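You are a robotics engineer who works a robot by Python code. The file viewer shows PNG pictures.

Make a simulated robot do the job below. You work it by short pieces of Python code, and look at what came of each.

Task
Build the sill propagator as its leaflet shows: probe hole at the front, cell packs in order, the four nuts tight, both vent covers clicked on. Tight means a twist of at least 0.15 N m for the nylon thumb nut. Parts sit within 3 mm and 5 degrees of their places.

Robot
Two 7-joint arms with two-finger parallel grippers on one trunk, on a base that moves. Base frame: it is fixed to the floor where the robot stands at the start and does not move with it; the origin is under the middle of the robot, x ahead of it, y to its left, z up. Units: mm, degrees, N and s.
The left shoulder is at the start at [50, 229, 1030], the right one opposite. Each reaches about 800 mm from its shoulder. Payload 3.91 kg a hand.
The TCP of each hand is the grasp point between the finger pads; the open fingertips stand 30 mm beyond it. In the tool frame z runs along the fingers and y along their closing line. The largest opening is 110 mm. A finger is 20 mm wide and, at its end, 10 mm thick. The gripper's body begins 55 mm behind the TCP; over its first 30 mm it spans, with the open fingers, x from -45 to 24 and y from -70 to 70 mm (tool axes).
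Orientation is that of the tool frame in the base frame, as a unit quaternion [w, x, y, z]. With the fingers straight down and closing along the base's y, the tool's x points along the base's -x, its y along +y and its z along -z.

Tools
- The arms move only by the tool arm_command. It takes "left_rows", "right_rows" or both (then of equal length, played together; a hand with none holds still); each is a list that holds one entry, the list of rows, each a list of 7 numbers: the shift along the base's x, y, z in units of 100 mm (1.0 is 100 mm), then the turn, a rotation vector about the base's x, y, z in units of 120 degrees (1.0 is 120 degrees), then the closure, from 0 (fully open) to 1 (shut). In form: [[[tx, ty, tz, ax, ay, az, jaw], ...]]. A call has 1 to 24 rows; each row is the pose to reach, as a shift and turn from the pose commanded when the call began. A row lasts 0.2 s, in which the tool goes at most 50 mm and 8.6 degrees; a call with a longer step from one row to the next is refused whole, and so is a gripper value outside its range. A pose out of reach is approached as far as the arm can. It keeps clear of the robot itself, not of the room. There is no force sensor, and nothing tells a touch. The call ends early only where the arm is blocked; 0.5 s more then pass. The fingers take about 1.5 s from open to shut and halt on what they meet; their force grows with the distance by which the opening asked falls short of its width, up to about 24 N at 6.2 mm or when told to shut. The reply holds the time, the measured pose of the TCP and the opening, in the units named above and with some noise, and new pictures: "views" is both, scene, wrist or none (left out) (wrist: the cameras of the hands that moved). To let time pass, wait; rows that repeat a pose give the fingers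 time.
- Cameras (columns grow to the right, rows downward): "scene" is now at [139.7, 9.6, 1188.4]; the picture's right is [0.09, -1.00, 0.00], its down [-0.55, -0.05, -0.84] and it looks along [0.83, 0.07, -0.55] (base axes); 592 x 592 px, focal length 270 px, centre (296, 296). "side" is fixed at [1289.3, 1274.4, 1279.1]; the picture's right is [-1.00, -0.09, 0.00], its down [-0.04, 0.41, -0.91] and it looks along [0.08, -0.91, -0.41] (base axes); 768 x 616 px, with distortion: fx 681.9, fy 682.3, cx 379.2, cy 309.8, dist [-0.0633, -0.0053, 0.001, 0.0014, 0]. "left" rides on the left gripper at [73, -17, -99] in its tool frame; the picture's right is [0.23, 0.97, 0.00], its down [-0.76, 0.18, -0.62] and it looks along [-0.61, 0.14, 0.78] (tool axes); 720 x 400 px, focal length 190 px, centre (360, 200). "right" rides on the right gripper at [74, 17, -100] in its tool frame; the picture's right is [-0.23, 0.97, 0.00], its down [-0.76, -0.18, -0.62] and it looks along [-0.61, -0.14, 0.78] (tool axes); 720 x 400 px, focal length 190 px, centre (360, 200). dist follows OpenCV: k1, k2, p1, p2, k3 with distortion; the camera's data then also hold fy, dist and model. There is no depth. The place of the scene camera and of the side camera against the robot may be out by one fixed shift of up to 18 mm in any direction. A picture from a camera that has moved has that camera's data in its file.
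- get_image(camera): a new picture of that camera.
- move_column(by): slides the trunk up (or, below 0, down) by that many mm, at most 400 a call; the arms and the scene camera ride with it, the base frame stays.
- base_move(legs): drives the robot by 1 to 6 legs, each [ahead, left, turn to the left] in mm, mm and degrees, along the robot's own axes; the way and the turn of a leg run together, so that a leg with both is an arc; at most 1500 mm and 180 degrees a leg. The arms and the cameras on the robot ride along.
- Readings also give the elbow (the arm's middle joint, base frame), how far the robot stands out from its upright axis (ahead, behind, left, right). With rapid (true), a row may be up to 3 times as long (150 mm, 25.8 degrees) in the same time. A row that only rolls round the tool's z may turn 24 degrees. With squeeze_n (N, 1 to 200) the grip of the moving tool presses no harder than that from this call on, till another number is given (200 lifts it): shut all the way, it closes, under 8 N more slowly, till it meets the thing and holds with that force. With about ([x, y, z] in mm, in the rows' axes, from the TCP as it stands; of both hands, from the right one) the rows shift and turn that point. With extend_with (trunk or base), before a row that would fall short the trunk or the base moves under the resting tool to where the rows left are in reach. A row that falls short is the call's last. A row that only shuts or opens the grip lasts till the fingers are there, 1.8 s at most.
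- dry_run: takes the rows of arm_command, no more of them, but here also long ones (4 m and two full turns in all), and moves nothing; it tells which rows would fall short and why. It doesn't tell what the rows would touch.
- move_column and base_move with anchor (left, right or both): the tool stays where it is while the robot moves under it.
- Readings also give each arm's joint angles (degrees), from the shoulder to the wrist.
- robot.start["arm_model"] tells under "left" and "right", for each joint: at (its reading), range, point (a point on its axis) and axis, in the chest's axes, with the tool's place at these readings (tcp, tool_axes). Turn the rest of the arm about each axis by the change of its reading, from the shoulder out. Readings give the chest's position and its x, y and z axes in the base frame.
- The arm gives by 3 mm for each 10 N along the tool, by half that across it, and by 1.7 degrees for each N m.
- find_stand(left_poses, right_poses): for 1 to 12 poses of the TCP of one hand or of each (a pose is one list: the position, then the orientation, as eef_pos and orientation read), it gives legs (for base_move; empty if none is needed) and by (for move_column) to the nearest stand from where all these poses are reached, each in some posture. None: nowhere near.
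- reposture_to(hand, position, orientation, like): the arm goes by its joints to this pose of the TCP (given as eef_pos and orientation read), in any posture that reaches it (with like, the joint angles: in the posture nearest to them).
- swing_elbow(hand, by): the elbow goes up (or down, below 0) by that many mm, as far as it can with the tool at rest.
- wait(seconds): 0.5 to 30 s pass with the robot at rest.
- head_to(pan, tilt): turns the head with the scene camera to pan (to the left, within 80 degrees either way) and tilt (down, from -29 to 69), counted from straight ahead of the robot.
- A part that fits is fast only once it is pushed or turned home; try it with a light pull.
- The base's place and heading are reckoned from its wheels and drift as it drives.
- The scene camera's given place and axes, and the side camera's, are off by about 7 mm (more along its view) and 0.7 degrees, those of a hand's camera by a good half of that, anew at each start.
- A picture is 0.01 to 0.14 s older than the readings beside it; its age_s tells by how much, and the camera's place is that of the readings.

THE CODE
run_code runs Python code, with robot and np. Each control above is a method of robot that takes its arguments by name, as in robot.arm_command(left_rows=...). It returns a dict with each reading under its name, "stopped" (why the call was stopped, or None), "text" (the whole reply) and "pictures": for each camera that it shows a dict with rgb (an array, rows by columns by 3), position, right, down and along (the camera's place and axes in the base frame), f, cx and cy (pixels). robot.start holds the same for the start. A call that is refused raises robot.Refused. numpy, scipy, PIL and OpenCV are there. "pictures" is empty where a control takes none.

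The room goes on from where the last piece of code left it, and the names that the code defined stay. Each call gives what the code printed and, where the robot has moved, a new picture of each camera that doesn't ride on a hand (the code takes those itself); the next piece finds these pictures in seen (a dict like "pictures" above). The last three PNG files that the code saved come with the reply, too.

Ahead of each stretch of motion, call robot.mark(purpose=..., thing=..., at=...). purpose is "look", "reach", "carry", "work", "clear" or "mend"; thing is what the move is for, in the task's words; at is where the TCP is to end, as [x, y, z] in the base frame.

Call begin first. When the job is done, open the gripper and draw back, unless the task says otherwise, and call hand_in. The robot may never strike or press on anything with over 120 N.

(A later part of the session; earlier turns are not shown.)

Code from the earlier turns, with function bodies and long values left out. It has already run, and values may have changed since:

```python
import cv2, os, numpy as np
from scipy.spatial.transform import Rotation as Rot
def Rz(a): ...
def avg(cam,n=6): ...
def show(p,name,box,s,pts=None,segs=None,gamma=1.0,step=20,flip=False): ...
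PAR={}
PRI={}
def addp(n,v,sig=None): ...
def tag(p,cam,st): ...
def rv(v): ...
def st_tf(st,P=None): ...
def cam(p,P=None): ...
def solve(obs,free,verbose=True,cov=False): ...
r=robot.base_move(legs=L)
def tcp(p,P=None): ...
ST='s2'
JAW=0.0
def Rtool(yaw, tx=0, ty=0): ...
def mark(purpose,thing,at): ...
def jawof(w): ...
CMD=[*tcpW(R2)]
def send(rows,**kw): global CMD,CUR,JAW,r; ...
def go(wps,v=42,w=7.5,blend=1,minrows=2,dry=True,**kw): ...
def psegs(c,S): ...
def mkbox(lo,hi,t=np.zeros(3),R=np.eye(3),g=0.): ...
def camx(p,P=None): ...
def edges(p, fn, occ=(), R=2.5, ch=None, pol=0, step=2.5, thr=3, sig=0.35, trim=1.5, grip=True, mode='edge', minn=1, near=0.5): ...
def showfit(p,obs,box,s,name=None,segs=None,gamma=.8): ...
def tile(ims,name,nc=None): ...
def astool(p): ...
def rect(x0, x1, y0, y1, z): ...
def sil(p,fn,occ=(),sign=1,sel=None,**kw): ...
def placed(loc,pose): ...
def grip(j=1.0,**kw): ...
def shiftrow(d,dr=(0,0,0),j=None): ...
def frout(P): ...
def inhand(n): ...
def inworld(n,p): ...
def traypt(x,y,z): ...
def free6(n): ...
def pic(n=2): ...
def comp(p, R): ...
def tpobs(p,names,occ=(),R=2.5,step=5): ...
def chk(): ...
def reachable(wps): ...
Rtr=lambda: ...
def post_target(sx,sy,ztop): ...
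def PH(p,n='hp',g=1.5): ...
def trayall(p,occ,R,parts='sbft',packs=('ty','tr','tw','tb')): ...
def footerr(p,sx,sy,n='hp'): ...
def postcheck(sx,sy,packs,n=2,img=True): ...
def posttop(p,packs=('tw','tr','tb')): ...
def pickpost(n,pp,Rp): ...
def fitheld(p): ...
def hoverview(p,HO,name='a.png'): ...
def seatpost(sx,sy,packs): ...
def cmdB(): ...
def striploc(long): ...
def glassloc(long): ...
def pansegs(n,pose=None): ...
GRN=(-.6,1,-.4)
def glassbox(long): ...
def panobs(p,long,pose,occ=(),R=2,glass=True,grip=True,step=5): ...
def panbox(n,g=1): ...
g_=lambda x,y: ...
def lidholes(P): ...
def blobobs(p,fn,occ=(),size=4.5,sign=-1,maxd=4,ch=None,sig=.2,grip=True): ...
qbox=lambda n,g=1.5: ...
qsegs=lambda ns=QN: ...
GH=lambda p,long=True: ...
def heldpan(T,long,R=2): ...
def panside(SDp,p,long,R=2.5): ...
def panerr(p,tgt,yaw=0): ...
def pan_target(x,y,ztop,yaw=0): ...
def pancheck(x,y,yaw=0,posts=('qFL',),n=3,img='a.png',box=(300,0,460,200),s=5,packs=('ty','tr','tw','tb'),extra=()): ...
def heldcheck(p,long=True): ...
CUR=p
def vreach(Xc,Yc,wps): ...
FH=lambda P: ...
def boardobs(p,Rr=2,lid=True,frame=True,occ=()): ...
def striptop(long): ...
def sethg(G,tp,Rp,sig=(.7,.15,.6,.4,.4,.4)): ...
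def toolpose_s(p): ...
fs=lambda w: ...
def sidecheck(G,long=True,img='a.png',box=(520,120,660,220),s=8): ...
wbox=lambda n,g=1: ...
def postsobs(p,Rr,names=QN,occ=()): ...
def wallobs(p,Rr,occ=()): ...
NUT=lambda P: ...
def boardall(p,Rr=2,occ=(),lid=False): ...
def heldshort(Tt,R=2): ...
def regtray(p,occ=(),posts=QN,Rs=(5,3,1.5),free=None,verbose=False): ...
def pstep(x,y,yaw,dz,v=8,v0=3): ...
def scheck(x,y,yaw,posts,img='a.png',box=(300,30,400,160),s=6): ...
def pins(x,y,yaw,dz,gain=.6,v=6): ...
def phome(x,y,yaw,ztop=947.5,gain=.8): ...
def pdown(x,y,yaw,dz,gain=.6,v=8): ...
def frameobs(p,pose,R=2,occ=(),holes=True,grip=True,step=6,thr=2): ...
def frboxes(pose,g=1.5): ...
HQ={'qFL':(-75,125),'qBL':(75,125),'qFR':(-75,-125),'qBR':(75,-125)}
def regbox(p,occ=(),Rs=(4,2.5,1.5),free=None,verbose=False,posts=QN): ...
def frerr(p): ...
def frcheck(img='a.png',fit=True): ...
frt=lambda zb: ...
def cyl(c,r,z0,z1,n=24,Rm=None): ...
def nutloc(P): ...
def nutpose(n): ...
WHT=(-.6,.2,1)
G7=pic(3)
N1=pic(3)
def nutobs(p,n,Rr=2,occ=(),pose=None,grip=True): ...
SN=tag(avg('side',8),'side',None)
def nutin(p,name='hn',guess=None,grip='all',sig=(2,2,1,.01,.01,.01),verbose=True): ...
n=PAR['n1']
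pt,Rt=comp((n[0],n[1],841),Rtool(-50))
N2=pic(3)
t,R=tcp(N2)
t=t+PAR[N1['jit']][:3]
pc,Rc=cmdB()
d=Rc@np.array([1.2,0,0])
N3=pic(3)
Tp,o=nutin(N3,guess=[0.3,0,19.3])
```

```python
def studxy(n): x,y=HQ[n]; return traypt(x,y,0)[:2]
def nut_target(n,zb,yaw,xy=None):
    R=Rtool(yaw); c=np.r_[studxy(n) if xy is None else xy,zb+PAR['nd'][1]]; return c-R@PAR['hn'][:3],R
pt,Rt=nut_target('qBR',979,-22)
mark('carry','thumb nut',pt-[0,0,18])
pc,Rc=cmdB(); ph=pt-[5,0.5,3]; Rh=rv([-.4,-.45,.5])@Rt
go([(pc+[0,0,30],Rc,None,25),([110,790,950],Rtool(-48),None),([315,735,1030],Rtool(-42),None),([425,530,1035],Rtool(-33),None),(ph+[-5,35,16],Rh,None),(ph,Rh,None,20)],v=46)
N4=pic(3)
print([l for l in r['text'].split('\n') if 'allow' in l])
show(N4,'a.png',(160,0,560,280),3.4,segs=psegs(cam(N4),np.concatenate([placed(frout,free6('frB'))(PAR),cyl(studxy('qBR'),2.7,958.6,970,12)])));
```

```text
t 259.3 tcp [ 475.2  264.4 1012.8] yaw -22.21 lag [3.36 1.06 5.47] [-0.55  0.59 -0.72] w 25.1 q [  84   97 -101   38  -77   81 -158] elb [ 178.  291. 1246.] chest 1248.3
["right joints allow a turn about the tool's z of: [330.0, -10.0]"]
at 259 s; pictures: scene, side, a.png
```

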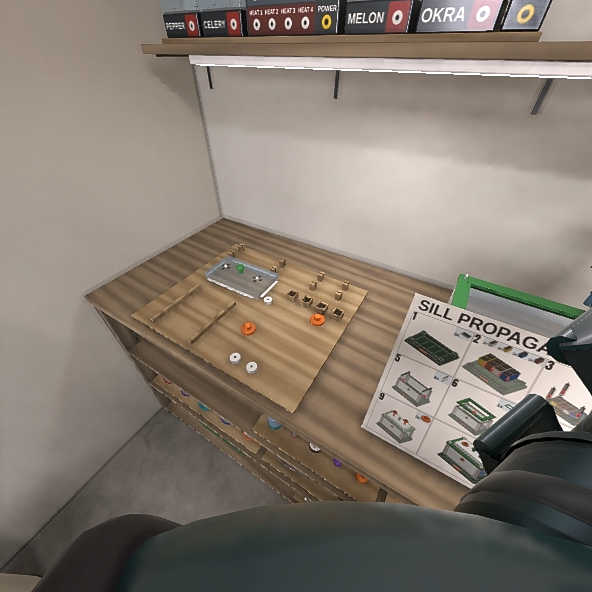

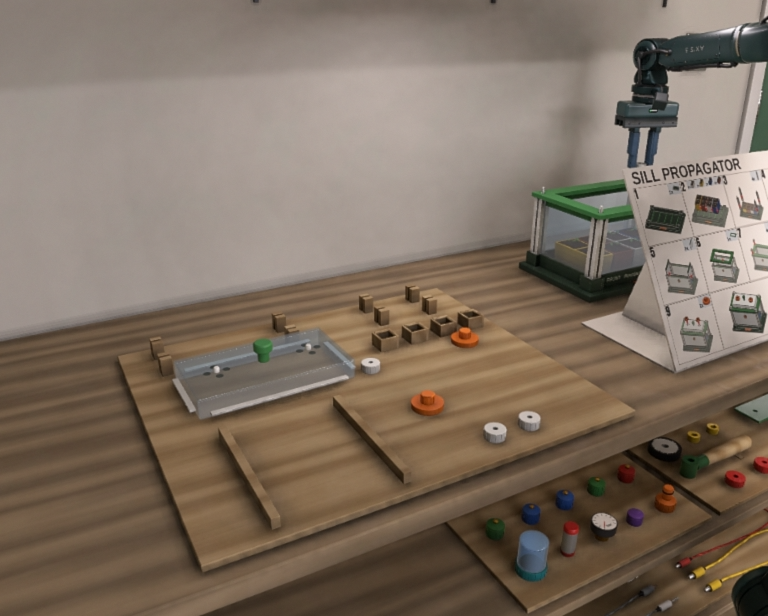

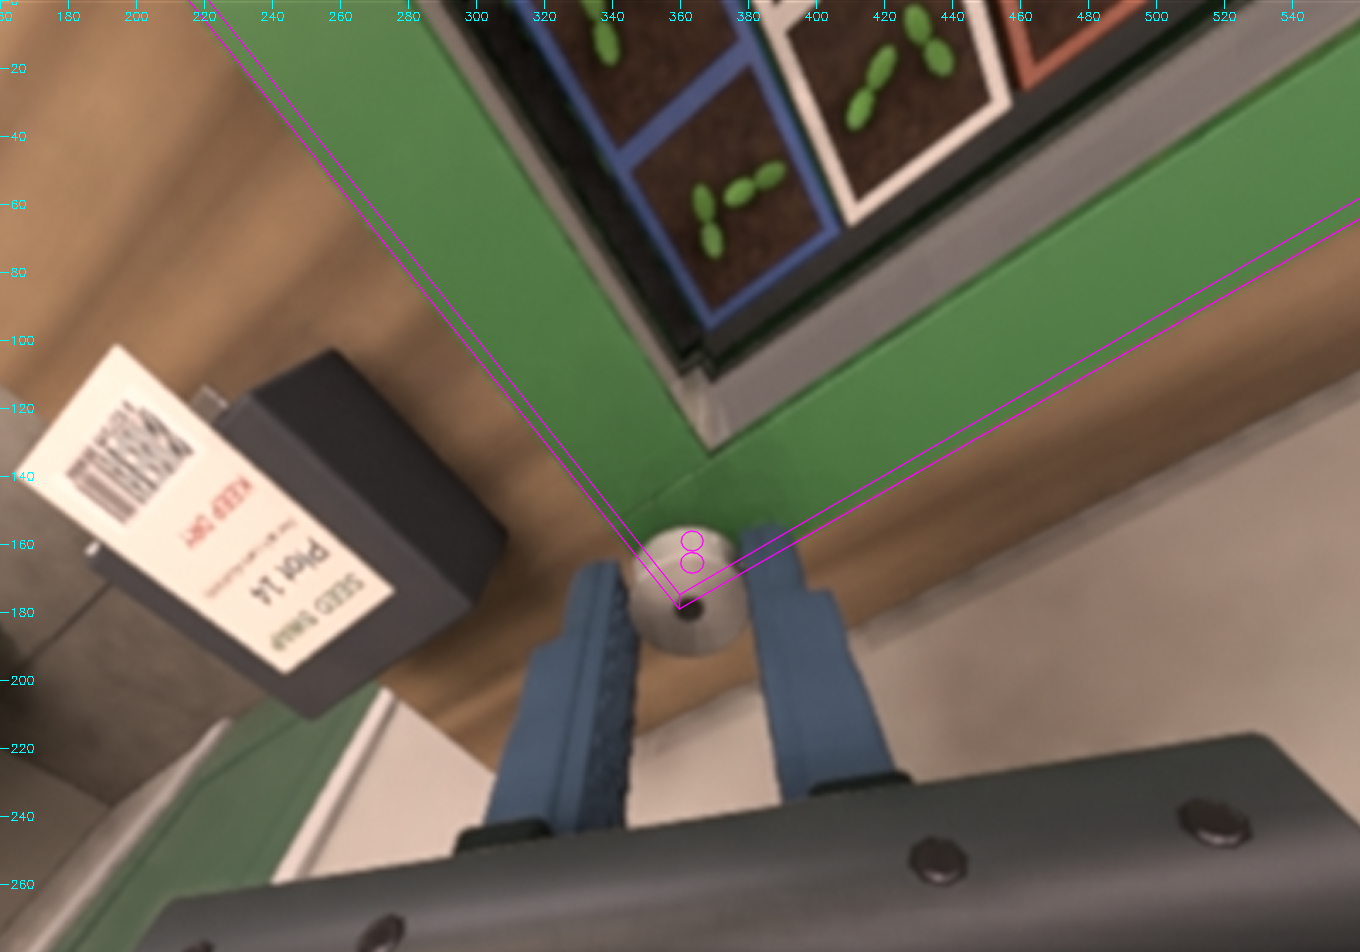

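```python
def nutbox(p,g=2): return mkbox((-13,-13,-12),(13,13,0),*inworld('hn',p)(PAR),g)
def regtop(p,occ=(),Rs=(5,2.5,1.5),verbose=True,packs=True):
    for Rr in Rs:
        o=frameobs(p,free6('frB'),Rr,occ,holes=False,step=5)
        if packs: o+=tpobs(p,('ty','tr','tw','tb'),list(occ)+frboxes(free6('frB'),2.5),Rr)
        solve(o,[p['jit']],verbose=verbose and Rr==Rs[-1])
    return o
def nuterr(p,n):
    t,R=inworld('hn',p)(PAR); b=t-R[:,2]*PAR['nd'][1]
    print('nut bottom - stud',(b[:2]-studxy(n)).round(2),'z',b[2].round(2),'tilt',np.degrees([R[1,2]*-1,R[0,2]]).round(2)); return b
def nutcheck(n,img='a.png',box=(280,80,450,220),s=4,refit=False,extra=()):
    p=pic(3); old=PAR['hn'].copy(); pr=PRI['hn']; PRI['hn']=(old.copy(),np.array([1,.3,.3,.01,.01,.01]))
    Tp=astool(p); oh=blobobs(Tp,lambda P:P['hn'][None,:3],size=2.5,maxd=4,sig=.15,grip=False)
    if oh: solve(oh,['hn'],verbose=False)
    print('hole shift in hand',(PAR['hn']-old)[:3].round(2)); PRI['hn']=pr
    if not refit: PAR['hn'][:]=old
    o=regtop(p,[nutbox(p)]+list(extra)); nuterr(p,n)
    if img: tile([showfit(p,o,box,s),show(p,None,(335,145,390,200),11,gamma=.8)],img)
    return p
N4=nutcheck('qBR',box=(200,0,560,220),s=2.6)
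```

```text
hole shift in hand [-0.1  0.1  0. ]
j96 [ 0.63 -0.42 -2.08  0.24  0.15  0.21] +- [0.25 0.22 0.24 0.06 0.06 0.04]
n 140 med px 0.153 rms 0.202
nut bottom - stud [-1.2 -0.2] z 979.4 tilt [-0.7  0.3]
at 259 s; pictures: a.png
```

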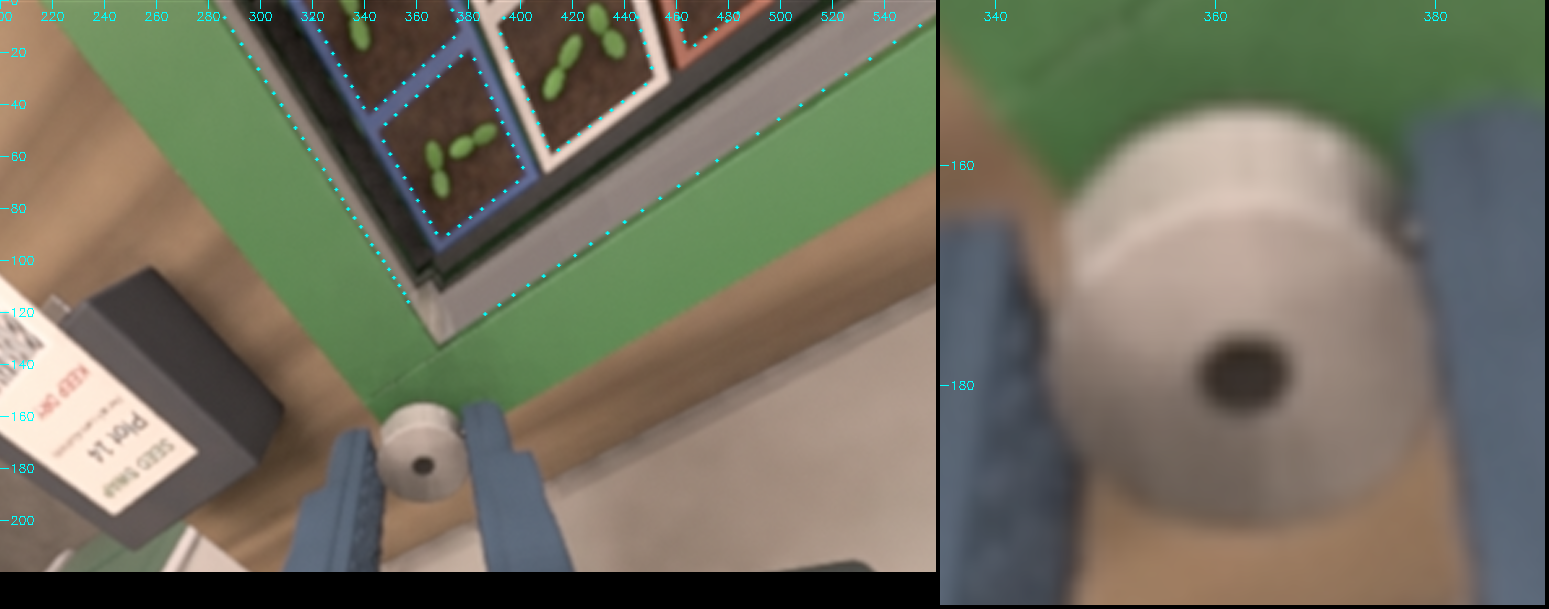

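```python
def frameobs2(p,pose,R=2,occ=(),grip=True,step=5,thr=2,inner=True):
    c=camx(p); t,Rp=pose(PAR); cl=Rp.T@(c['position']-t); d=PAR['fd']; K=6
    lowi=[cl[1]>-d[3],cl[0]<d[2],cl[1]<d[3],cl[0]>-d[2]]; lowo=[cl[1]<-d[1],cl[0]>d[0],cl[1]>d[1],cl[0]<-d[0]]
    def mk(a,b,low,trim):
        def f(P):
            d=P['fd']; S=rect(-d[a],d[a],-d[b],d[b],0)
            for i in range(4):
                if low[i]: S[i,:,2]=-d[4]
            m=(S[:,1]-S[:,0]); m/=np.linalg.norm(m,axis=1)[:,None]; S[:,0]+=trim*m; S[:,1]-=trim*m
            s=np.linspace(0,1,K+1)[None,:,None]; Q=S[:,:1]*(1-s)+S[:,1:]*s
            return np.stack([Q[:,:-1],Q[:,1:]],2).reshape(-1,2,3)
        return f
    o=edges(p,placed(mk(0,1,lowo,3),pose),occ,R=R,ch=GRN,pol=1,step=step,thr=thr,sig=.4,grip=grip,trim=.5)
    if inner: o+=edges(p,placed(mk(2,3,lowi,12),pose),occ,R=R,ch=GRN,pol=-1,step=step,thr=thr,sig=.4,grip=grip,trim=.5)
    return o
def regtop(p,occ=(),Rs=(5,2.5,1.5),verbose=True,packs=True):
    for Rr in Rs:
        o=frameobs2(p,free6('frB'),Rr,occ,step=6)
        if packs: o+=tpobs(p,('ty','tr','tw','tb'),list(occ)+frboxes(free6('frB'),2.5),Rr)
        solve(o,[p['jit']],verbose=verbose and Rr==Rs[-1])
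    return o
o=regtop(N4,[nutbox(N4)]); nuterr(N4,'qBR')
o7=regtop(G7)
solve(o+o7,[N4['jit'],G7['jit'],'frB']); nuterr(N4,'qBR')
t,R=free6('frB')(PAR); print('frame hole - stud nominal',(t+R@[75,-125,0])[:2]-studxy('qBR'))
showfit(N4,o,(160,0,620,230),3,'a.png');
```

```text
j96 [-0.7   0.41  0.08  0.02 -0.15  0.12] +- [0.25 0.22 0.18 0.06 0.06 0.03]
n 223 med px 0.261 rms 0.344
nut bottom - stud [-2.3  0.5] z 981.57 tilt [-0.9 -0. ]
j91 [-1.   -0.93  1.36  0.14  0.08  0.31] +- [0.24 0.29 0.14 0.06 0.06 0.04]
n 260 med px 0.26 rms 0.352
j96 [-1.03  0.65 -1.25 -0.02 -0.23  0.16] +- [0.39 0.35 0.24 0.08 0.09 0.04]
j91 [-0.58 -0.68 -0.07  0.08  0.2   0.34] +- [0.45 0.42 0.29 0.08 0.09 0.05]
frB [405.36 390.14 957.03   0.04   0.18  -1.07] +- [0.13 0.13 0.21 0.07 0.08 0.05]
n 483 med px 0.224 rms 0.327
nut bottom - stud [-2.6  0.7] z 980.23 tilt [-1.  -0.1]
frame hole - stud nominal [0.4 0.4]
at 259 s; pictures: a.png
```

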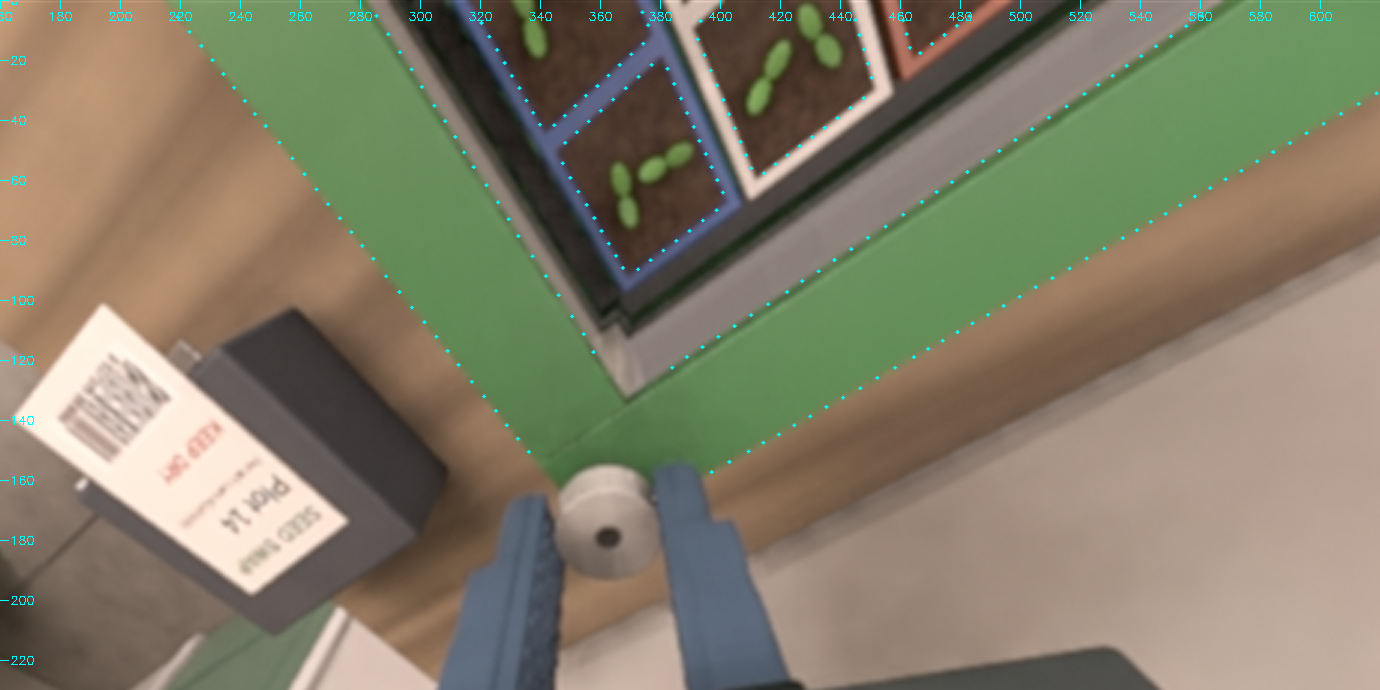

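```python
addp('frB',[405.3,390.1,957.8,0,0,-1.1],[.5,.5,1,.1,.1,.1])
N4=CUR; o=regtop(N4,[nutbox(N4)]); nuterr(N4,'qBR')
def nutmove(n,zb,gain=.7,v=5,yaw=None,rg=.7,xy=None):
    t,R=tcp(CUR); yaw=np.degrees(np.arctan2(-R[1,0],-R[0,0])) if yaw is None else yaw
    pt,Rt=comp(*nut_target(n,zb,yaw,xy)); pc,Rc=cmdB()
    Rg=rv(rg*np.degrees(Rot.from_matrix(Rt@Rc.T).as_rotvec()))@Rc
    # keep the nut's bottom, not the TCP, on the line
    b=PAR['hn'][:3]+[0,0,PAR['nd'][1]]; d=(pt+Rt@b)-(pc+Rc@b); d[:2]*=gain; pg=pc+Rc@b+d-Rg@b
    print('move',(pg-pc).round(2))
    go([([pg[0],pg[1],pc[2]+min(0,max(-2,d[2]/3))],Rg,None,2.5),(pg,Rg,None,v)])
nutmove('qBR',973)
N5=nutcheck('qBR')
```

```text
j96 [-0.91  0.5  -0.56  0.01 -0.2   0.12] +- [0.24 0.22 0.17 0.06 0.06 0.03]
n 223 med px 0.235 rms 0.298
nut bottom - stud [-2.5  0.5] z 980.92 tilt [-0.9 -0.1]
move [ 1.8 -0.7 -7.9]
t 260.3 tcp [ 477.5  265.1 1002.7] yaw -22.09 lag [3.83 2.5  3.3 ] [-0.18  0.36 -0.59] w 25.1 q [  84   96 -104   35  -72   79 -161] elb [ 182.  297. 1241.] chest 1248.3
hole shift in hand [-0.1  0.  -0. ]
j97 [-0.76 -0.46  0.44 -0.02 -0.11  0.04] +- [0.22 0.19 0.16 0.05 0.06 0.03]
n 224 med px 0.224 rms 0.289
nut bottom - stud [-0.1  0.8] z 971.83 tilt [ 0.1 -0.1]
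at 260 s; pictures: scene, side, a.png
```

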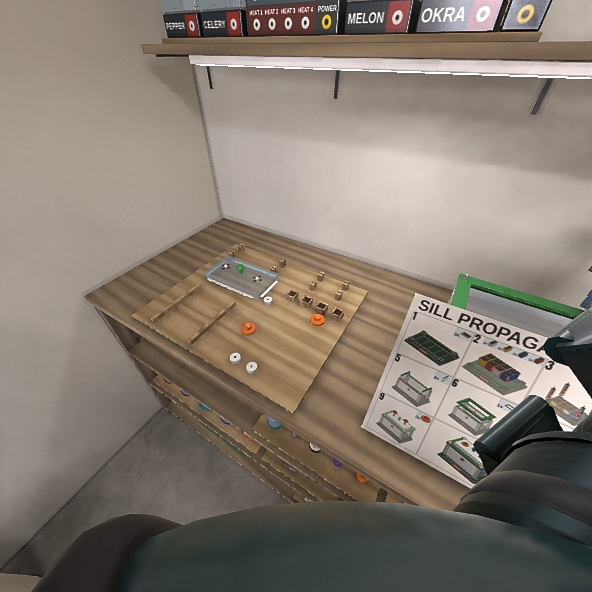

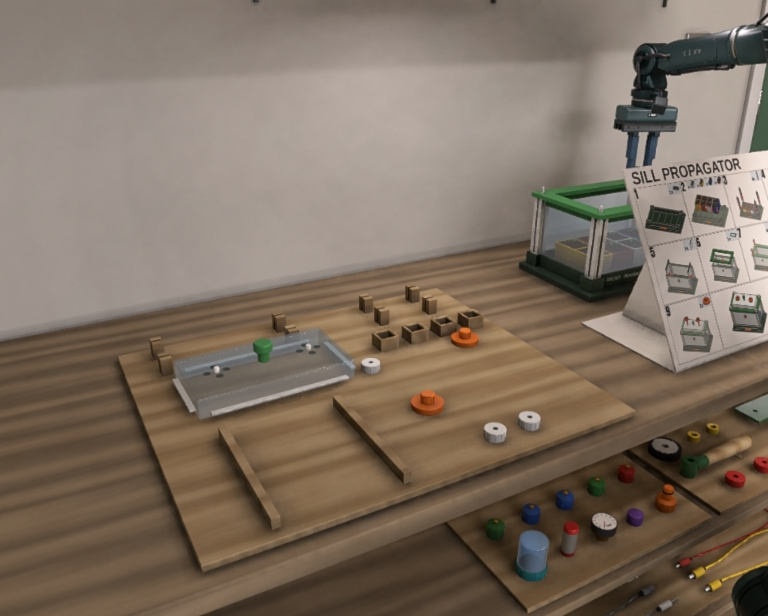

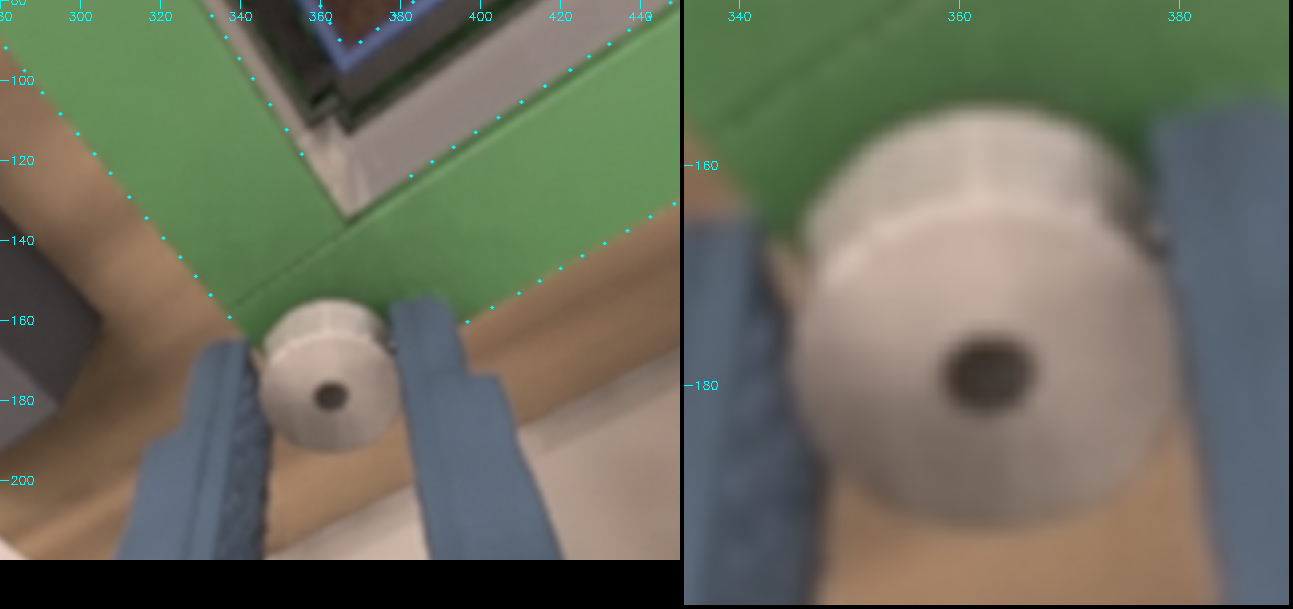

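```python
pc,Rc=cmdB()
go([(pc+[0,-.3,-8],Rc,None,3)])
N6=nutcheck('qBR')
```

```text
t 261.3 tcp [478.6 264.2 996.1] yaw -22.1 lag [4.92 1.87 4.67] [-0.16  0.47 -0.6 ] w 25.1 q [  83   95 -106   34  -70   78 -161] elb [ 186.  300. 1243.] chest 1248.3
hole shift in hand [-0.1  0.  -0. ]
j98 [-2.14  0.12 -0.21 -0.03 -0.18  0.02] +- [0.21 0.18 0.15 0.05 0.06 0.03]
n 229 med px 0.23 rms 0.308
nut bottom - stud [-0.4  0.5] z 964.54 tilt [ 0.1 -0.1]
at 261 s; pictures: scene, side, a.png
```

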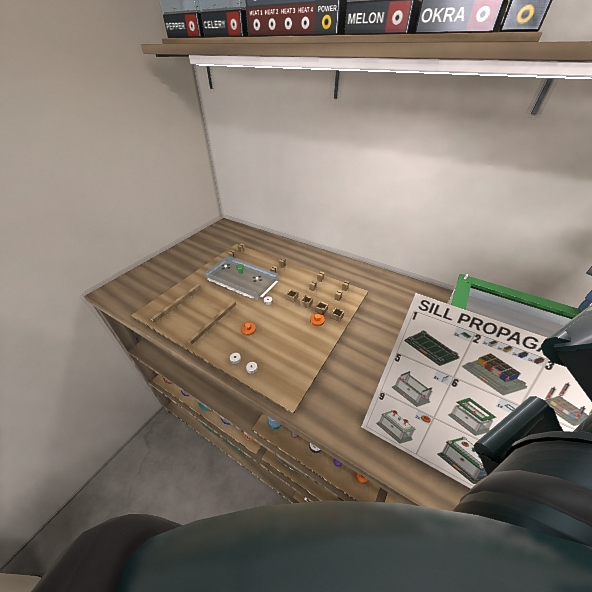

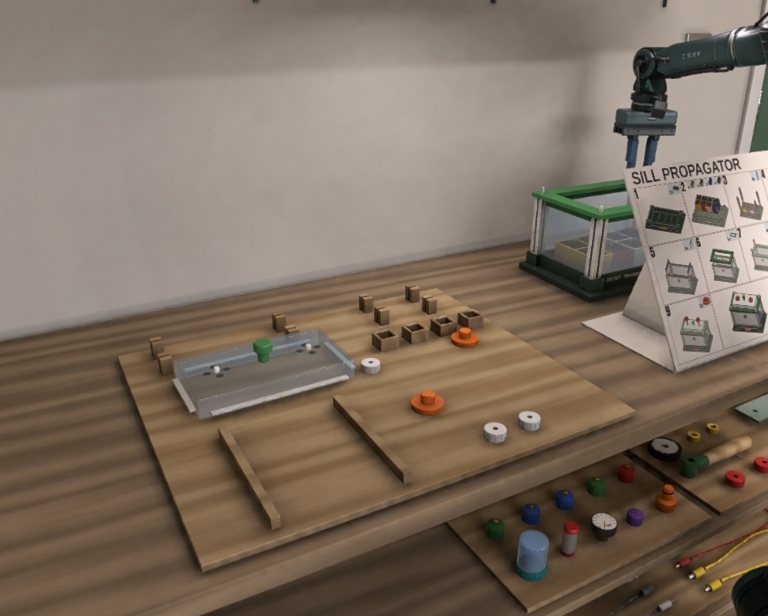

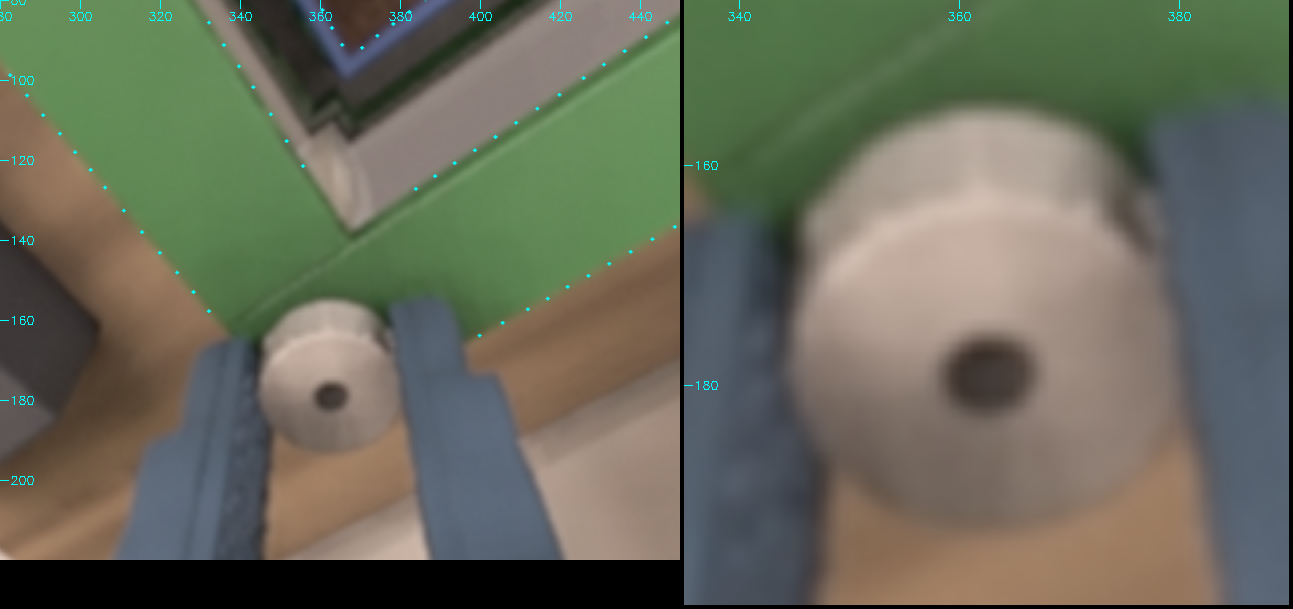

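```python
pc,Rc=cmdB()
go([(pc+[0.2,0,-5.5],Rc,None,3)])
N7=nutcheck('qBR')
```

```text
t 262.1 tcp [476.5 264.1 994.3] yaw -22.16 lag [2.63 1.82 8.39] [-0.34  0.39 -0.67] w 25.1 q [  82   95 -107   34  -68   77 -162] elb [ 184.  299. 1242.] chest 1248.1
hole shift in hand [-0.1 -0.  -0. ]
j99 [-1.06 -0.29  0.2   0.14 -0.37  0.03] +- [0.21 0.18 0.14 0.05 0.06 0.03]
n 230 med px 0.22 rms 0.296
nut bottom - stud [-1.2  0. ] z 963.18 tilt [ 0.1 -0.4]
at 262 s; pictures: scene, side, a.png
```

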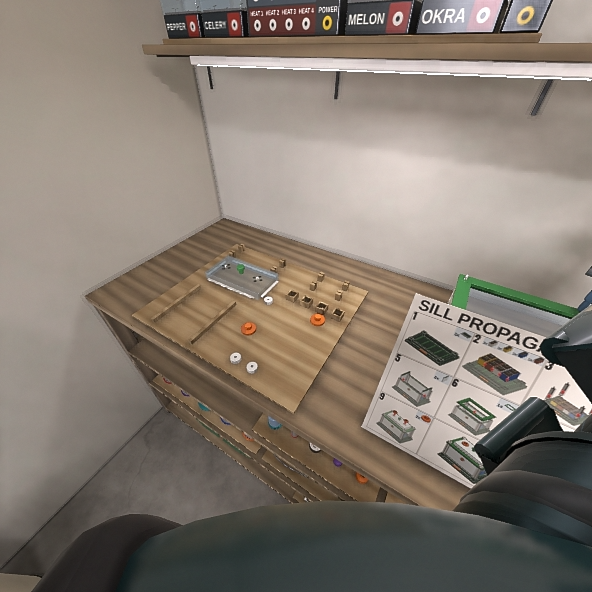

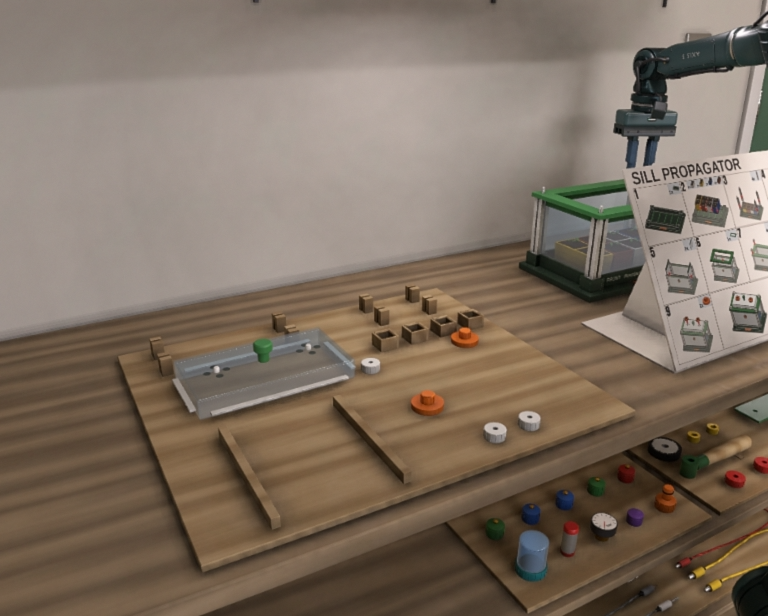

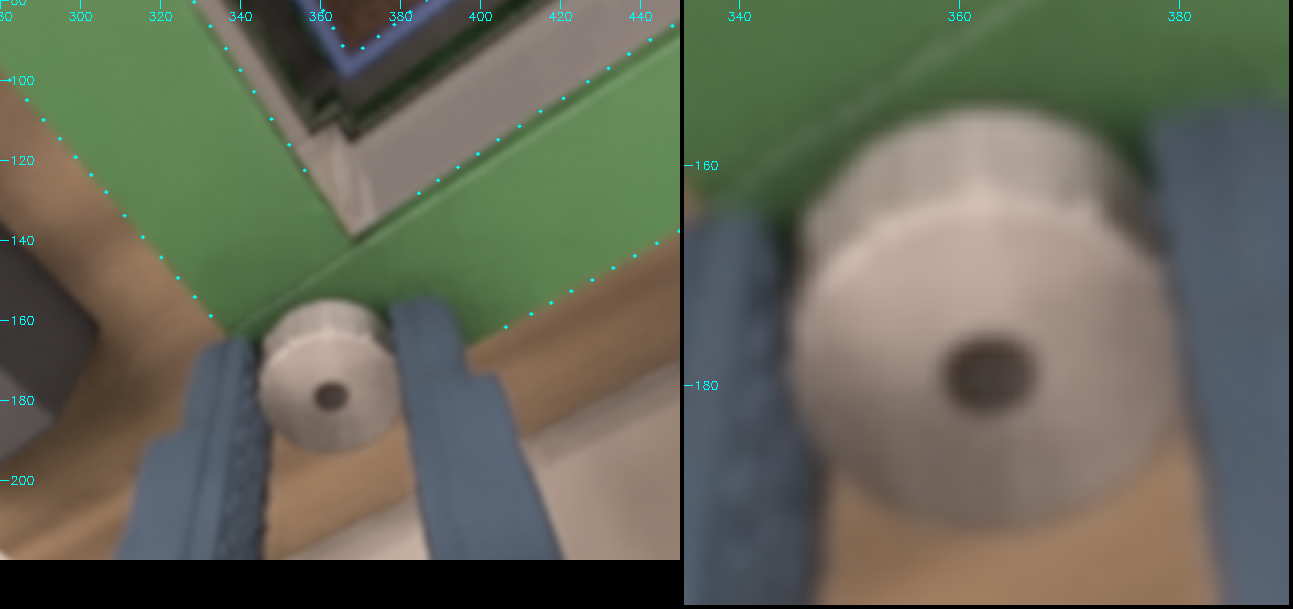

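```python
def roll(deg,dz=0.,step=20.,off=None,dxy=(0,0),j=None,ease=True,**kw):
    # roll about the tool's z (positive = clockwise from above), about the held nut's axis
    n=int(np.ceil(abs(deg)/step))+(1 if ease else 0); R0=CMD[1]; ax=R0[:,2]; A,b=st_tf(ST)
    off=np.r_[PAR['hn'][:2],0] if off is None else np.r_[off,0]
    s=np.arange(1,n+1)/n if not ease else np.clip((np.arange(1,n+1)-.5)/(n-1),0,1)
    rows=[]
    for f in s:
        a=deg*f; d=R0@(off-Rz(a)@off)+A.T@np.array([dxy[0],dxy[1],dz])*f
        rows.append([*map(float,d/100),*map(float,ax*a/120),JAW if j is None else j])
    return send(rows,**kw)
def truelag(p):
    t,R=tcp(p); pc,Rc=cmdB(); e=np.degrees(Rot.from_matrix(R@Rc.T).as_rotvec()); print('true lag',(t-pc).round(2),e.round(2)); return e
truelag(N7)
mark('work','thumb nut',tcp(N7)[0]-[0,0,5])
roll(160,dz=-0.5)
N8=nutcheck('qBR'); truelag(N8);
```

```text
true lag [1.6 1.5 8.6] [-0.2  0.  -0.6]
t 264.3 tcp [477.2 262.  992.5] yaw 178.09 lag [1.82 0.28 7.07] [ 0.43 -0.84 -0.42] w 25.0 q [  76   96 -102   35  -67   76   -2] elb [ 181.  297. 1244.] chest 1245.6
hole shift in hand [-0.3  0.1  0. ]
j100 [ 1.6  -0.19  1.02 -0.05  0.22  0.08] +- [0.24 0.46 0.45 0.09 0.07 0.05]
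n 108 med px 0.244 rms 0.355
nut bottom - stud [ 1.  -1.1] z 962.19 tilt [ 0.6 -1. ]
true lag [3.4 0.1 8.1] [ 0.4 -0.6 -0.3]
at 264 s; pictures: scene, side, a.png
```

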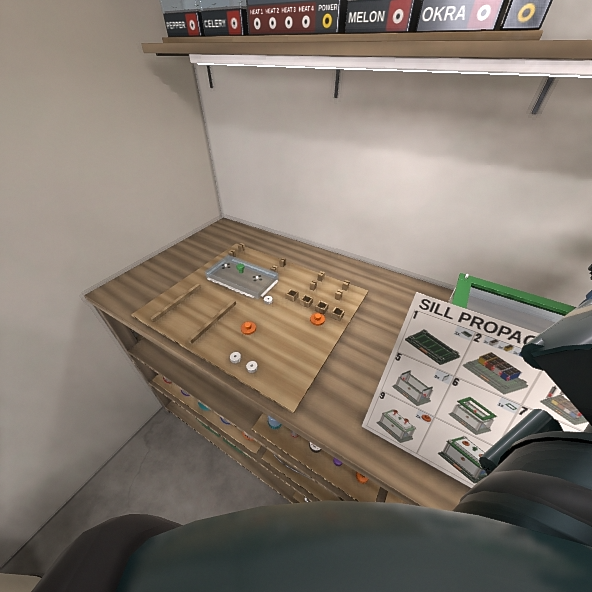

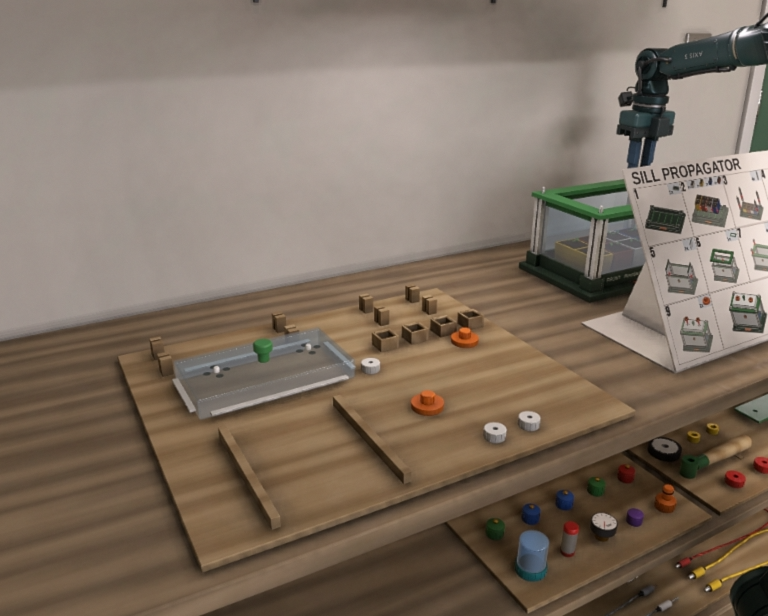

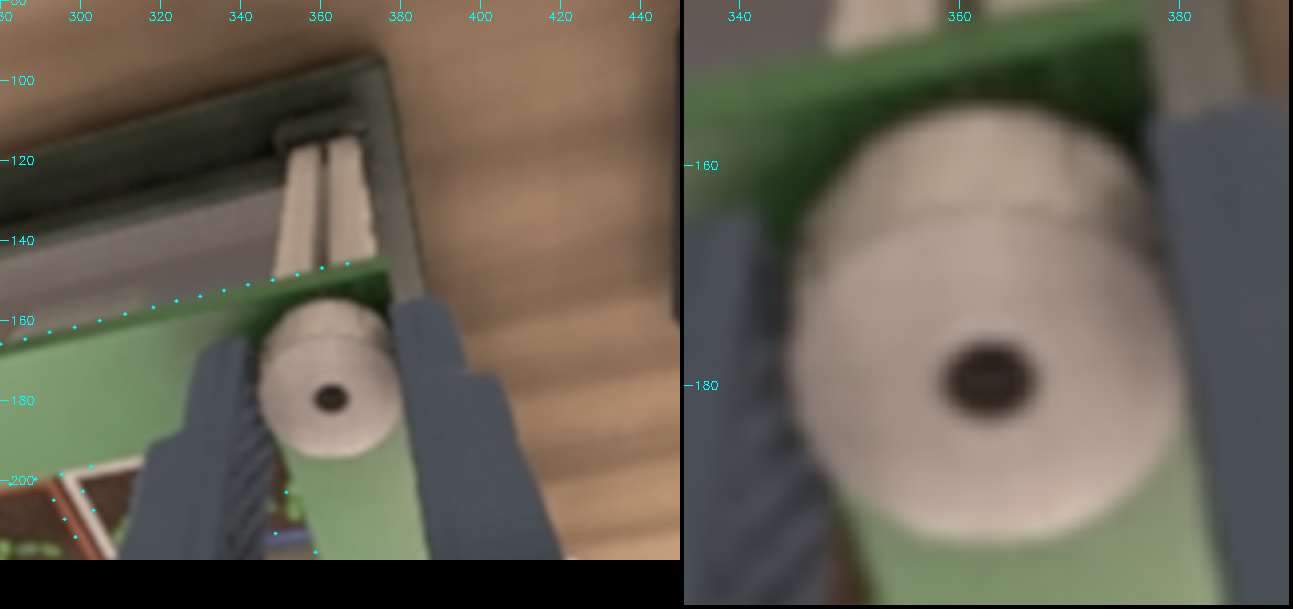

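```python
roll(160,dz=-0.5)
N9=nutcheck('qBR'); truelag(N9); print([l for l in r['text'].split('\n') if 'allow' in l])
```

```text
t 266.5 tcp [474.8 262.4 992.1] yaw 18.15 lag [1.05 0.64 7.22] [-0.51  0.08 -0.36] w 25.0 q [ 61  95 -92  35 -63  75 158] elb [ 186.  301. 1246.] chest 1245.6
hole shift in hand [0.1 0.2 0. ]
j101 [ 0.98 -0.72  0.45  0.11 -0.15  0.25] +- [0.19 0.1  0.17 0.04 0.04 0.02]
n 360 med px 0.321 rms 0.46
nut bottom - stud [-0.7 -1.7] z 961.26 tilt [-0.1 -0.5]
true lag [ 2.  -0.1  7.7] [-0.4 -0.1 -0.1]
["right joints allow a turn about the tool's z of: [10.0, -330.0]"]
at 267 s; pictures: scene, side, a.png
```

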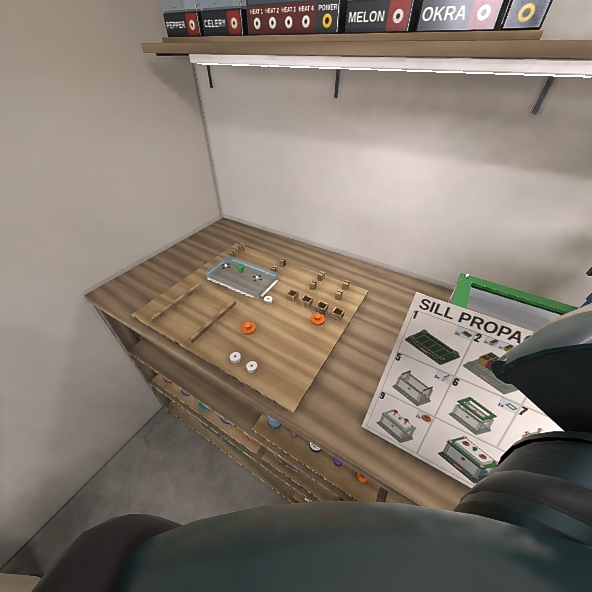

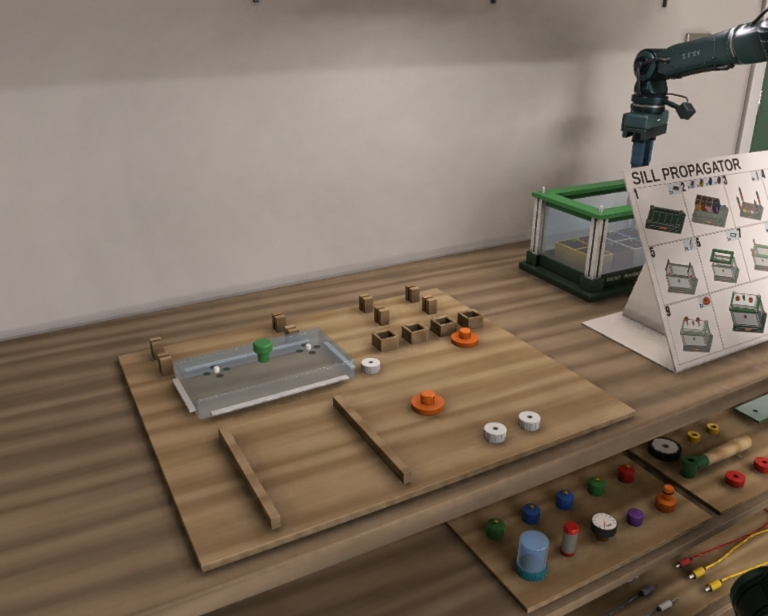

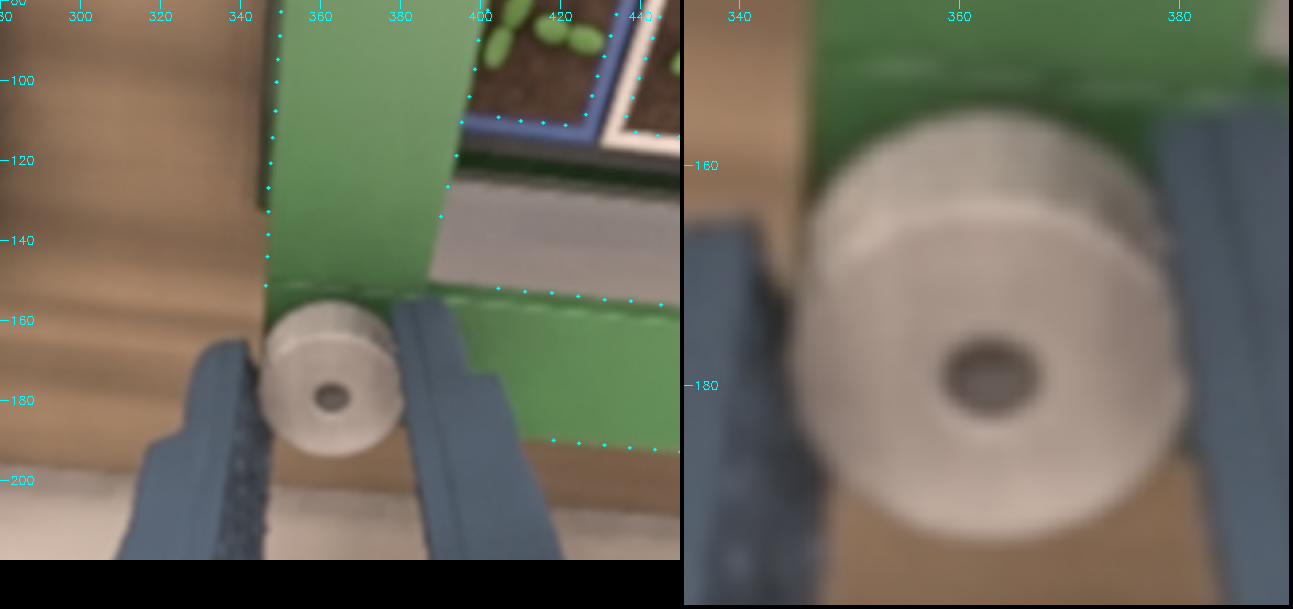

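```python
def unwind(deg=320,dz=3.5,w=35,dxy=(0,0)):
    d=np.array([dxy[0],dxy[1],dz]); R0=CMD[1]; ax=R0[:,2]; A,b=st_tf(ST); n=int(np.ceil(deg/22.5))+1
    rows=[shiftrow(d*.5,j=jawof(w)),shiftrow(d,j=jawof(w))]
    for f in np.clip((np.arange(1,n+1)-.5)/(n-1),0,1): rows.append([*map(float,A.T@d/100),*map(float,-ax*deg*f/120),jawof(w)])
    return send(rows)
t,R=tcp(N9); c=inworld('hn',N9)(PAR)[0]; print(t,c,studxy('qBR'))
unwind(320,3.5,dxy=(0.5,0.8))
N10=pic(3); o=regtop(N10,[mkbox((-15,-15,950),(15,15,976),np.r_[studxy('qBR'),0])]); truelag(N10)
t,R=tcp(N10); Tp,oh=nutin(N10,guess=R.T@(np.r_[studxy('qBR'),972.9]-t)); nuterr(N10,'qBR')
tile([showfit(Tp,oh,(320,130,410,220),7),show(N10,None,(335,145,390,200),11,gamma=.8)],'a.png')
```

```text
[475.8 261.7 992.6] [476.8 261.7 972.9] [477.6 263.4]
t 270.7 tcp [477.2 263.1 992. ] yaw -21.9 lag [2.97 0.6  3.61] [-0.12  0.5  -0.4 ] w 35.1 q [  60   94  -90   33  -63   76 -163] elb [ 187.  303. 1243.] chest 1242.9
j102 [-1.4  -0.33 -0.07  0.21 -0.55  0.17] +- [0.2  0.17 0.14 0.05 0.05 0.03]
n 232 med px 0.228 rms 0.295
true lag [1.6 0.3 3.5] [ 0.1 -0.1 -0.2]
hn [-0.02 -0.41 19.02  0.    0.   -0.  ] +- [0.19 0.07 0.32 0.01 0.01 0.01]
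n 61 med px 0.089 rms 0.171
nut bottom - stud [-1.7 -0.8] z 961.31 tilt [ 0.3 -0.5]
at 271 s; pictures: scene, side, a.png
```

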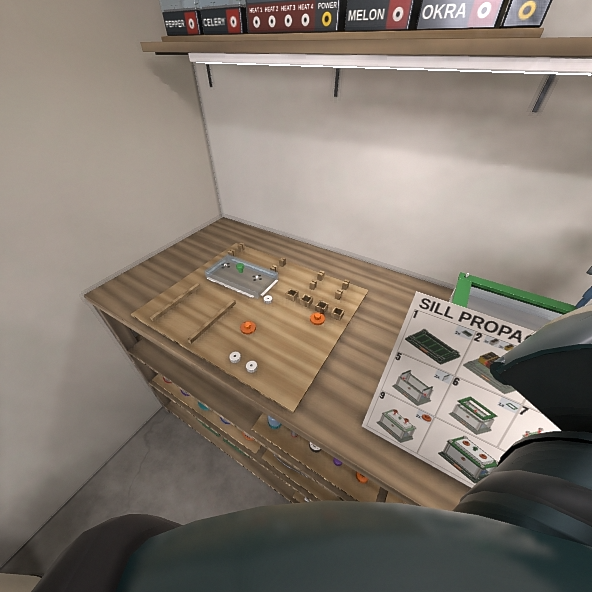

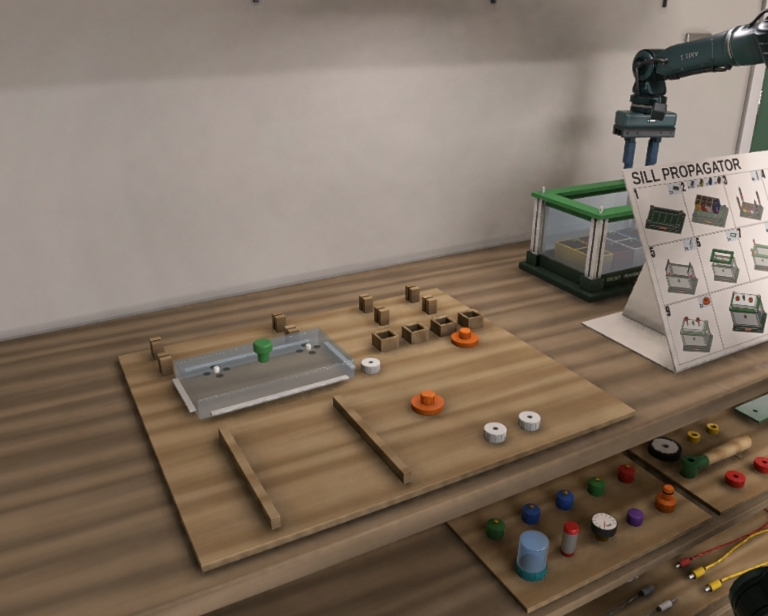

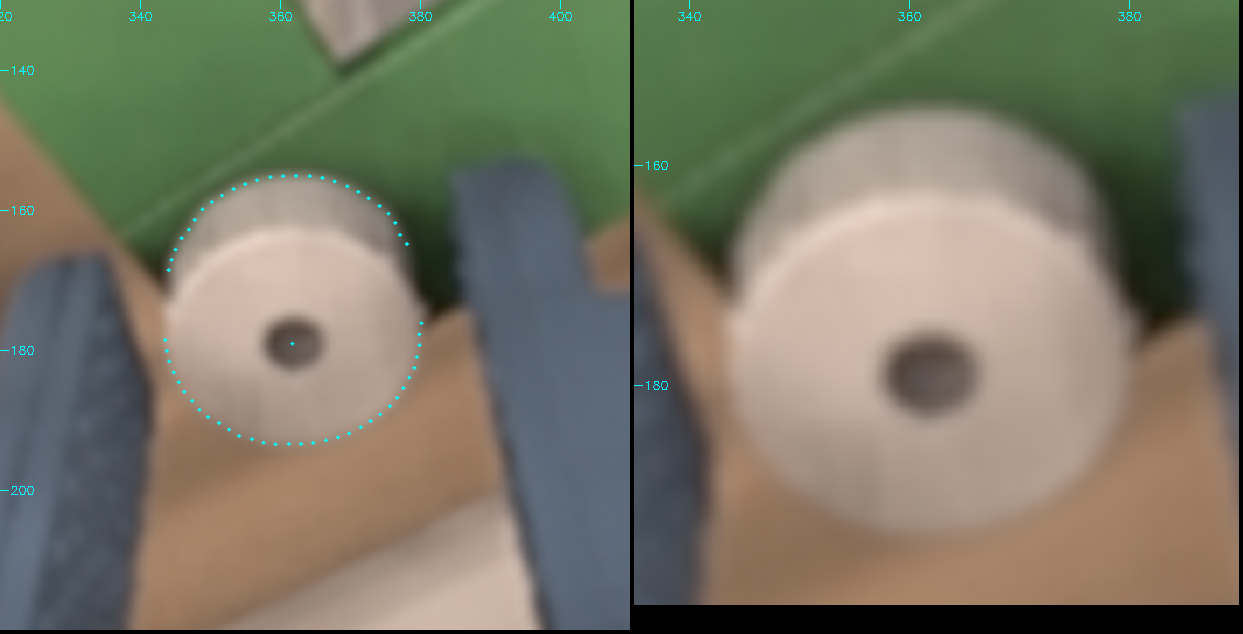

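```python
grip(1.0,squeeze_n=18)
N11=pic(6); PAR['hn'][:2]=[0,0]
roll(160,dz=-1.0)
N12=nutcheck('qBR'); truelag(N12);
```

```text
t 271.4 tcp [477.6 264.  992.7] yaw -22.17 lag [3.31 1.44 4.34] [-0.16  0.5  -0.67] w 25.5 q [  60   94  -90   33  -63   76 -162] elb [ 187.  303. 1243.] chest 1242.9
t 273.7 tcp [476.4 263.3 992.1] yaw 177.9 lag [2.14 0.72 4.76] [-0.02 -0.57 -0.61] w 25.5 q [ 48  96 -82  36 -59  73  -2] elb [ 186.  301. 1255.] chest 1242.9
hole shift in hand [-0.5 -0.  -0. ]
j104 [ 1.45 -0.37  0.2  -0.19  0.09 -0.05] +- [0.24 0.42 0.44 0.09 0.07 0.05]
n 108 med px 0.243 rms 0.395
nut bottom - stud [ 0.7 -0.5] z 961.73 tilt [ 0.  -0.9]
true lag [3.6 0.3 5. ] [-0.2 -0.5 -0.7]
at 274 s; pictures: scene, side, a.png
```

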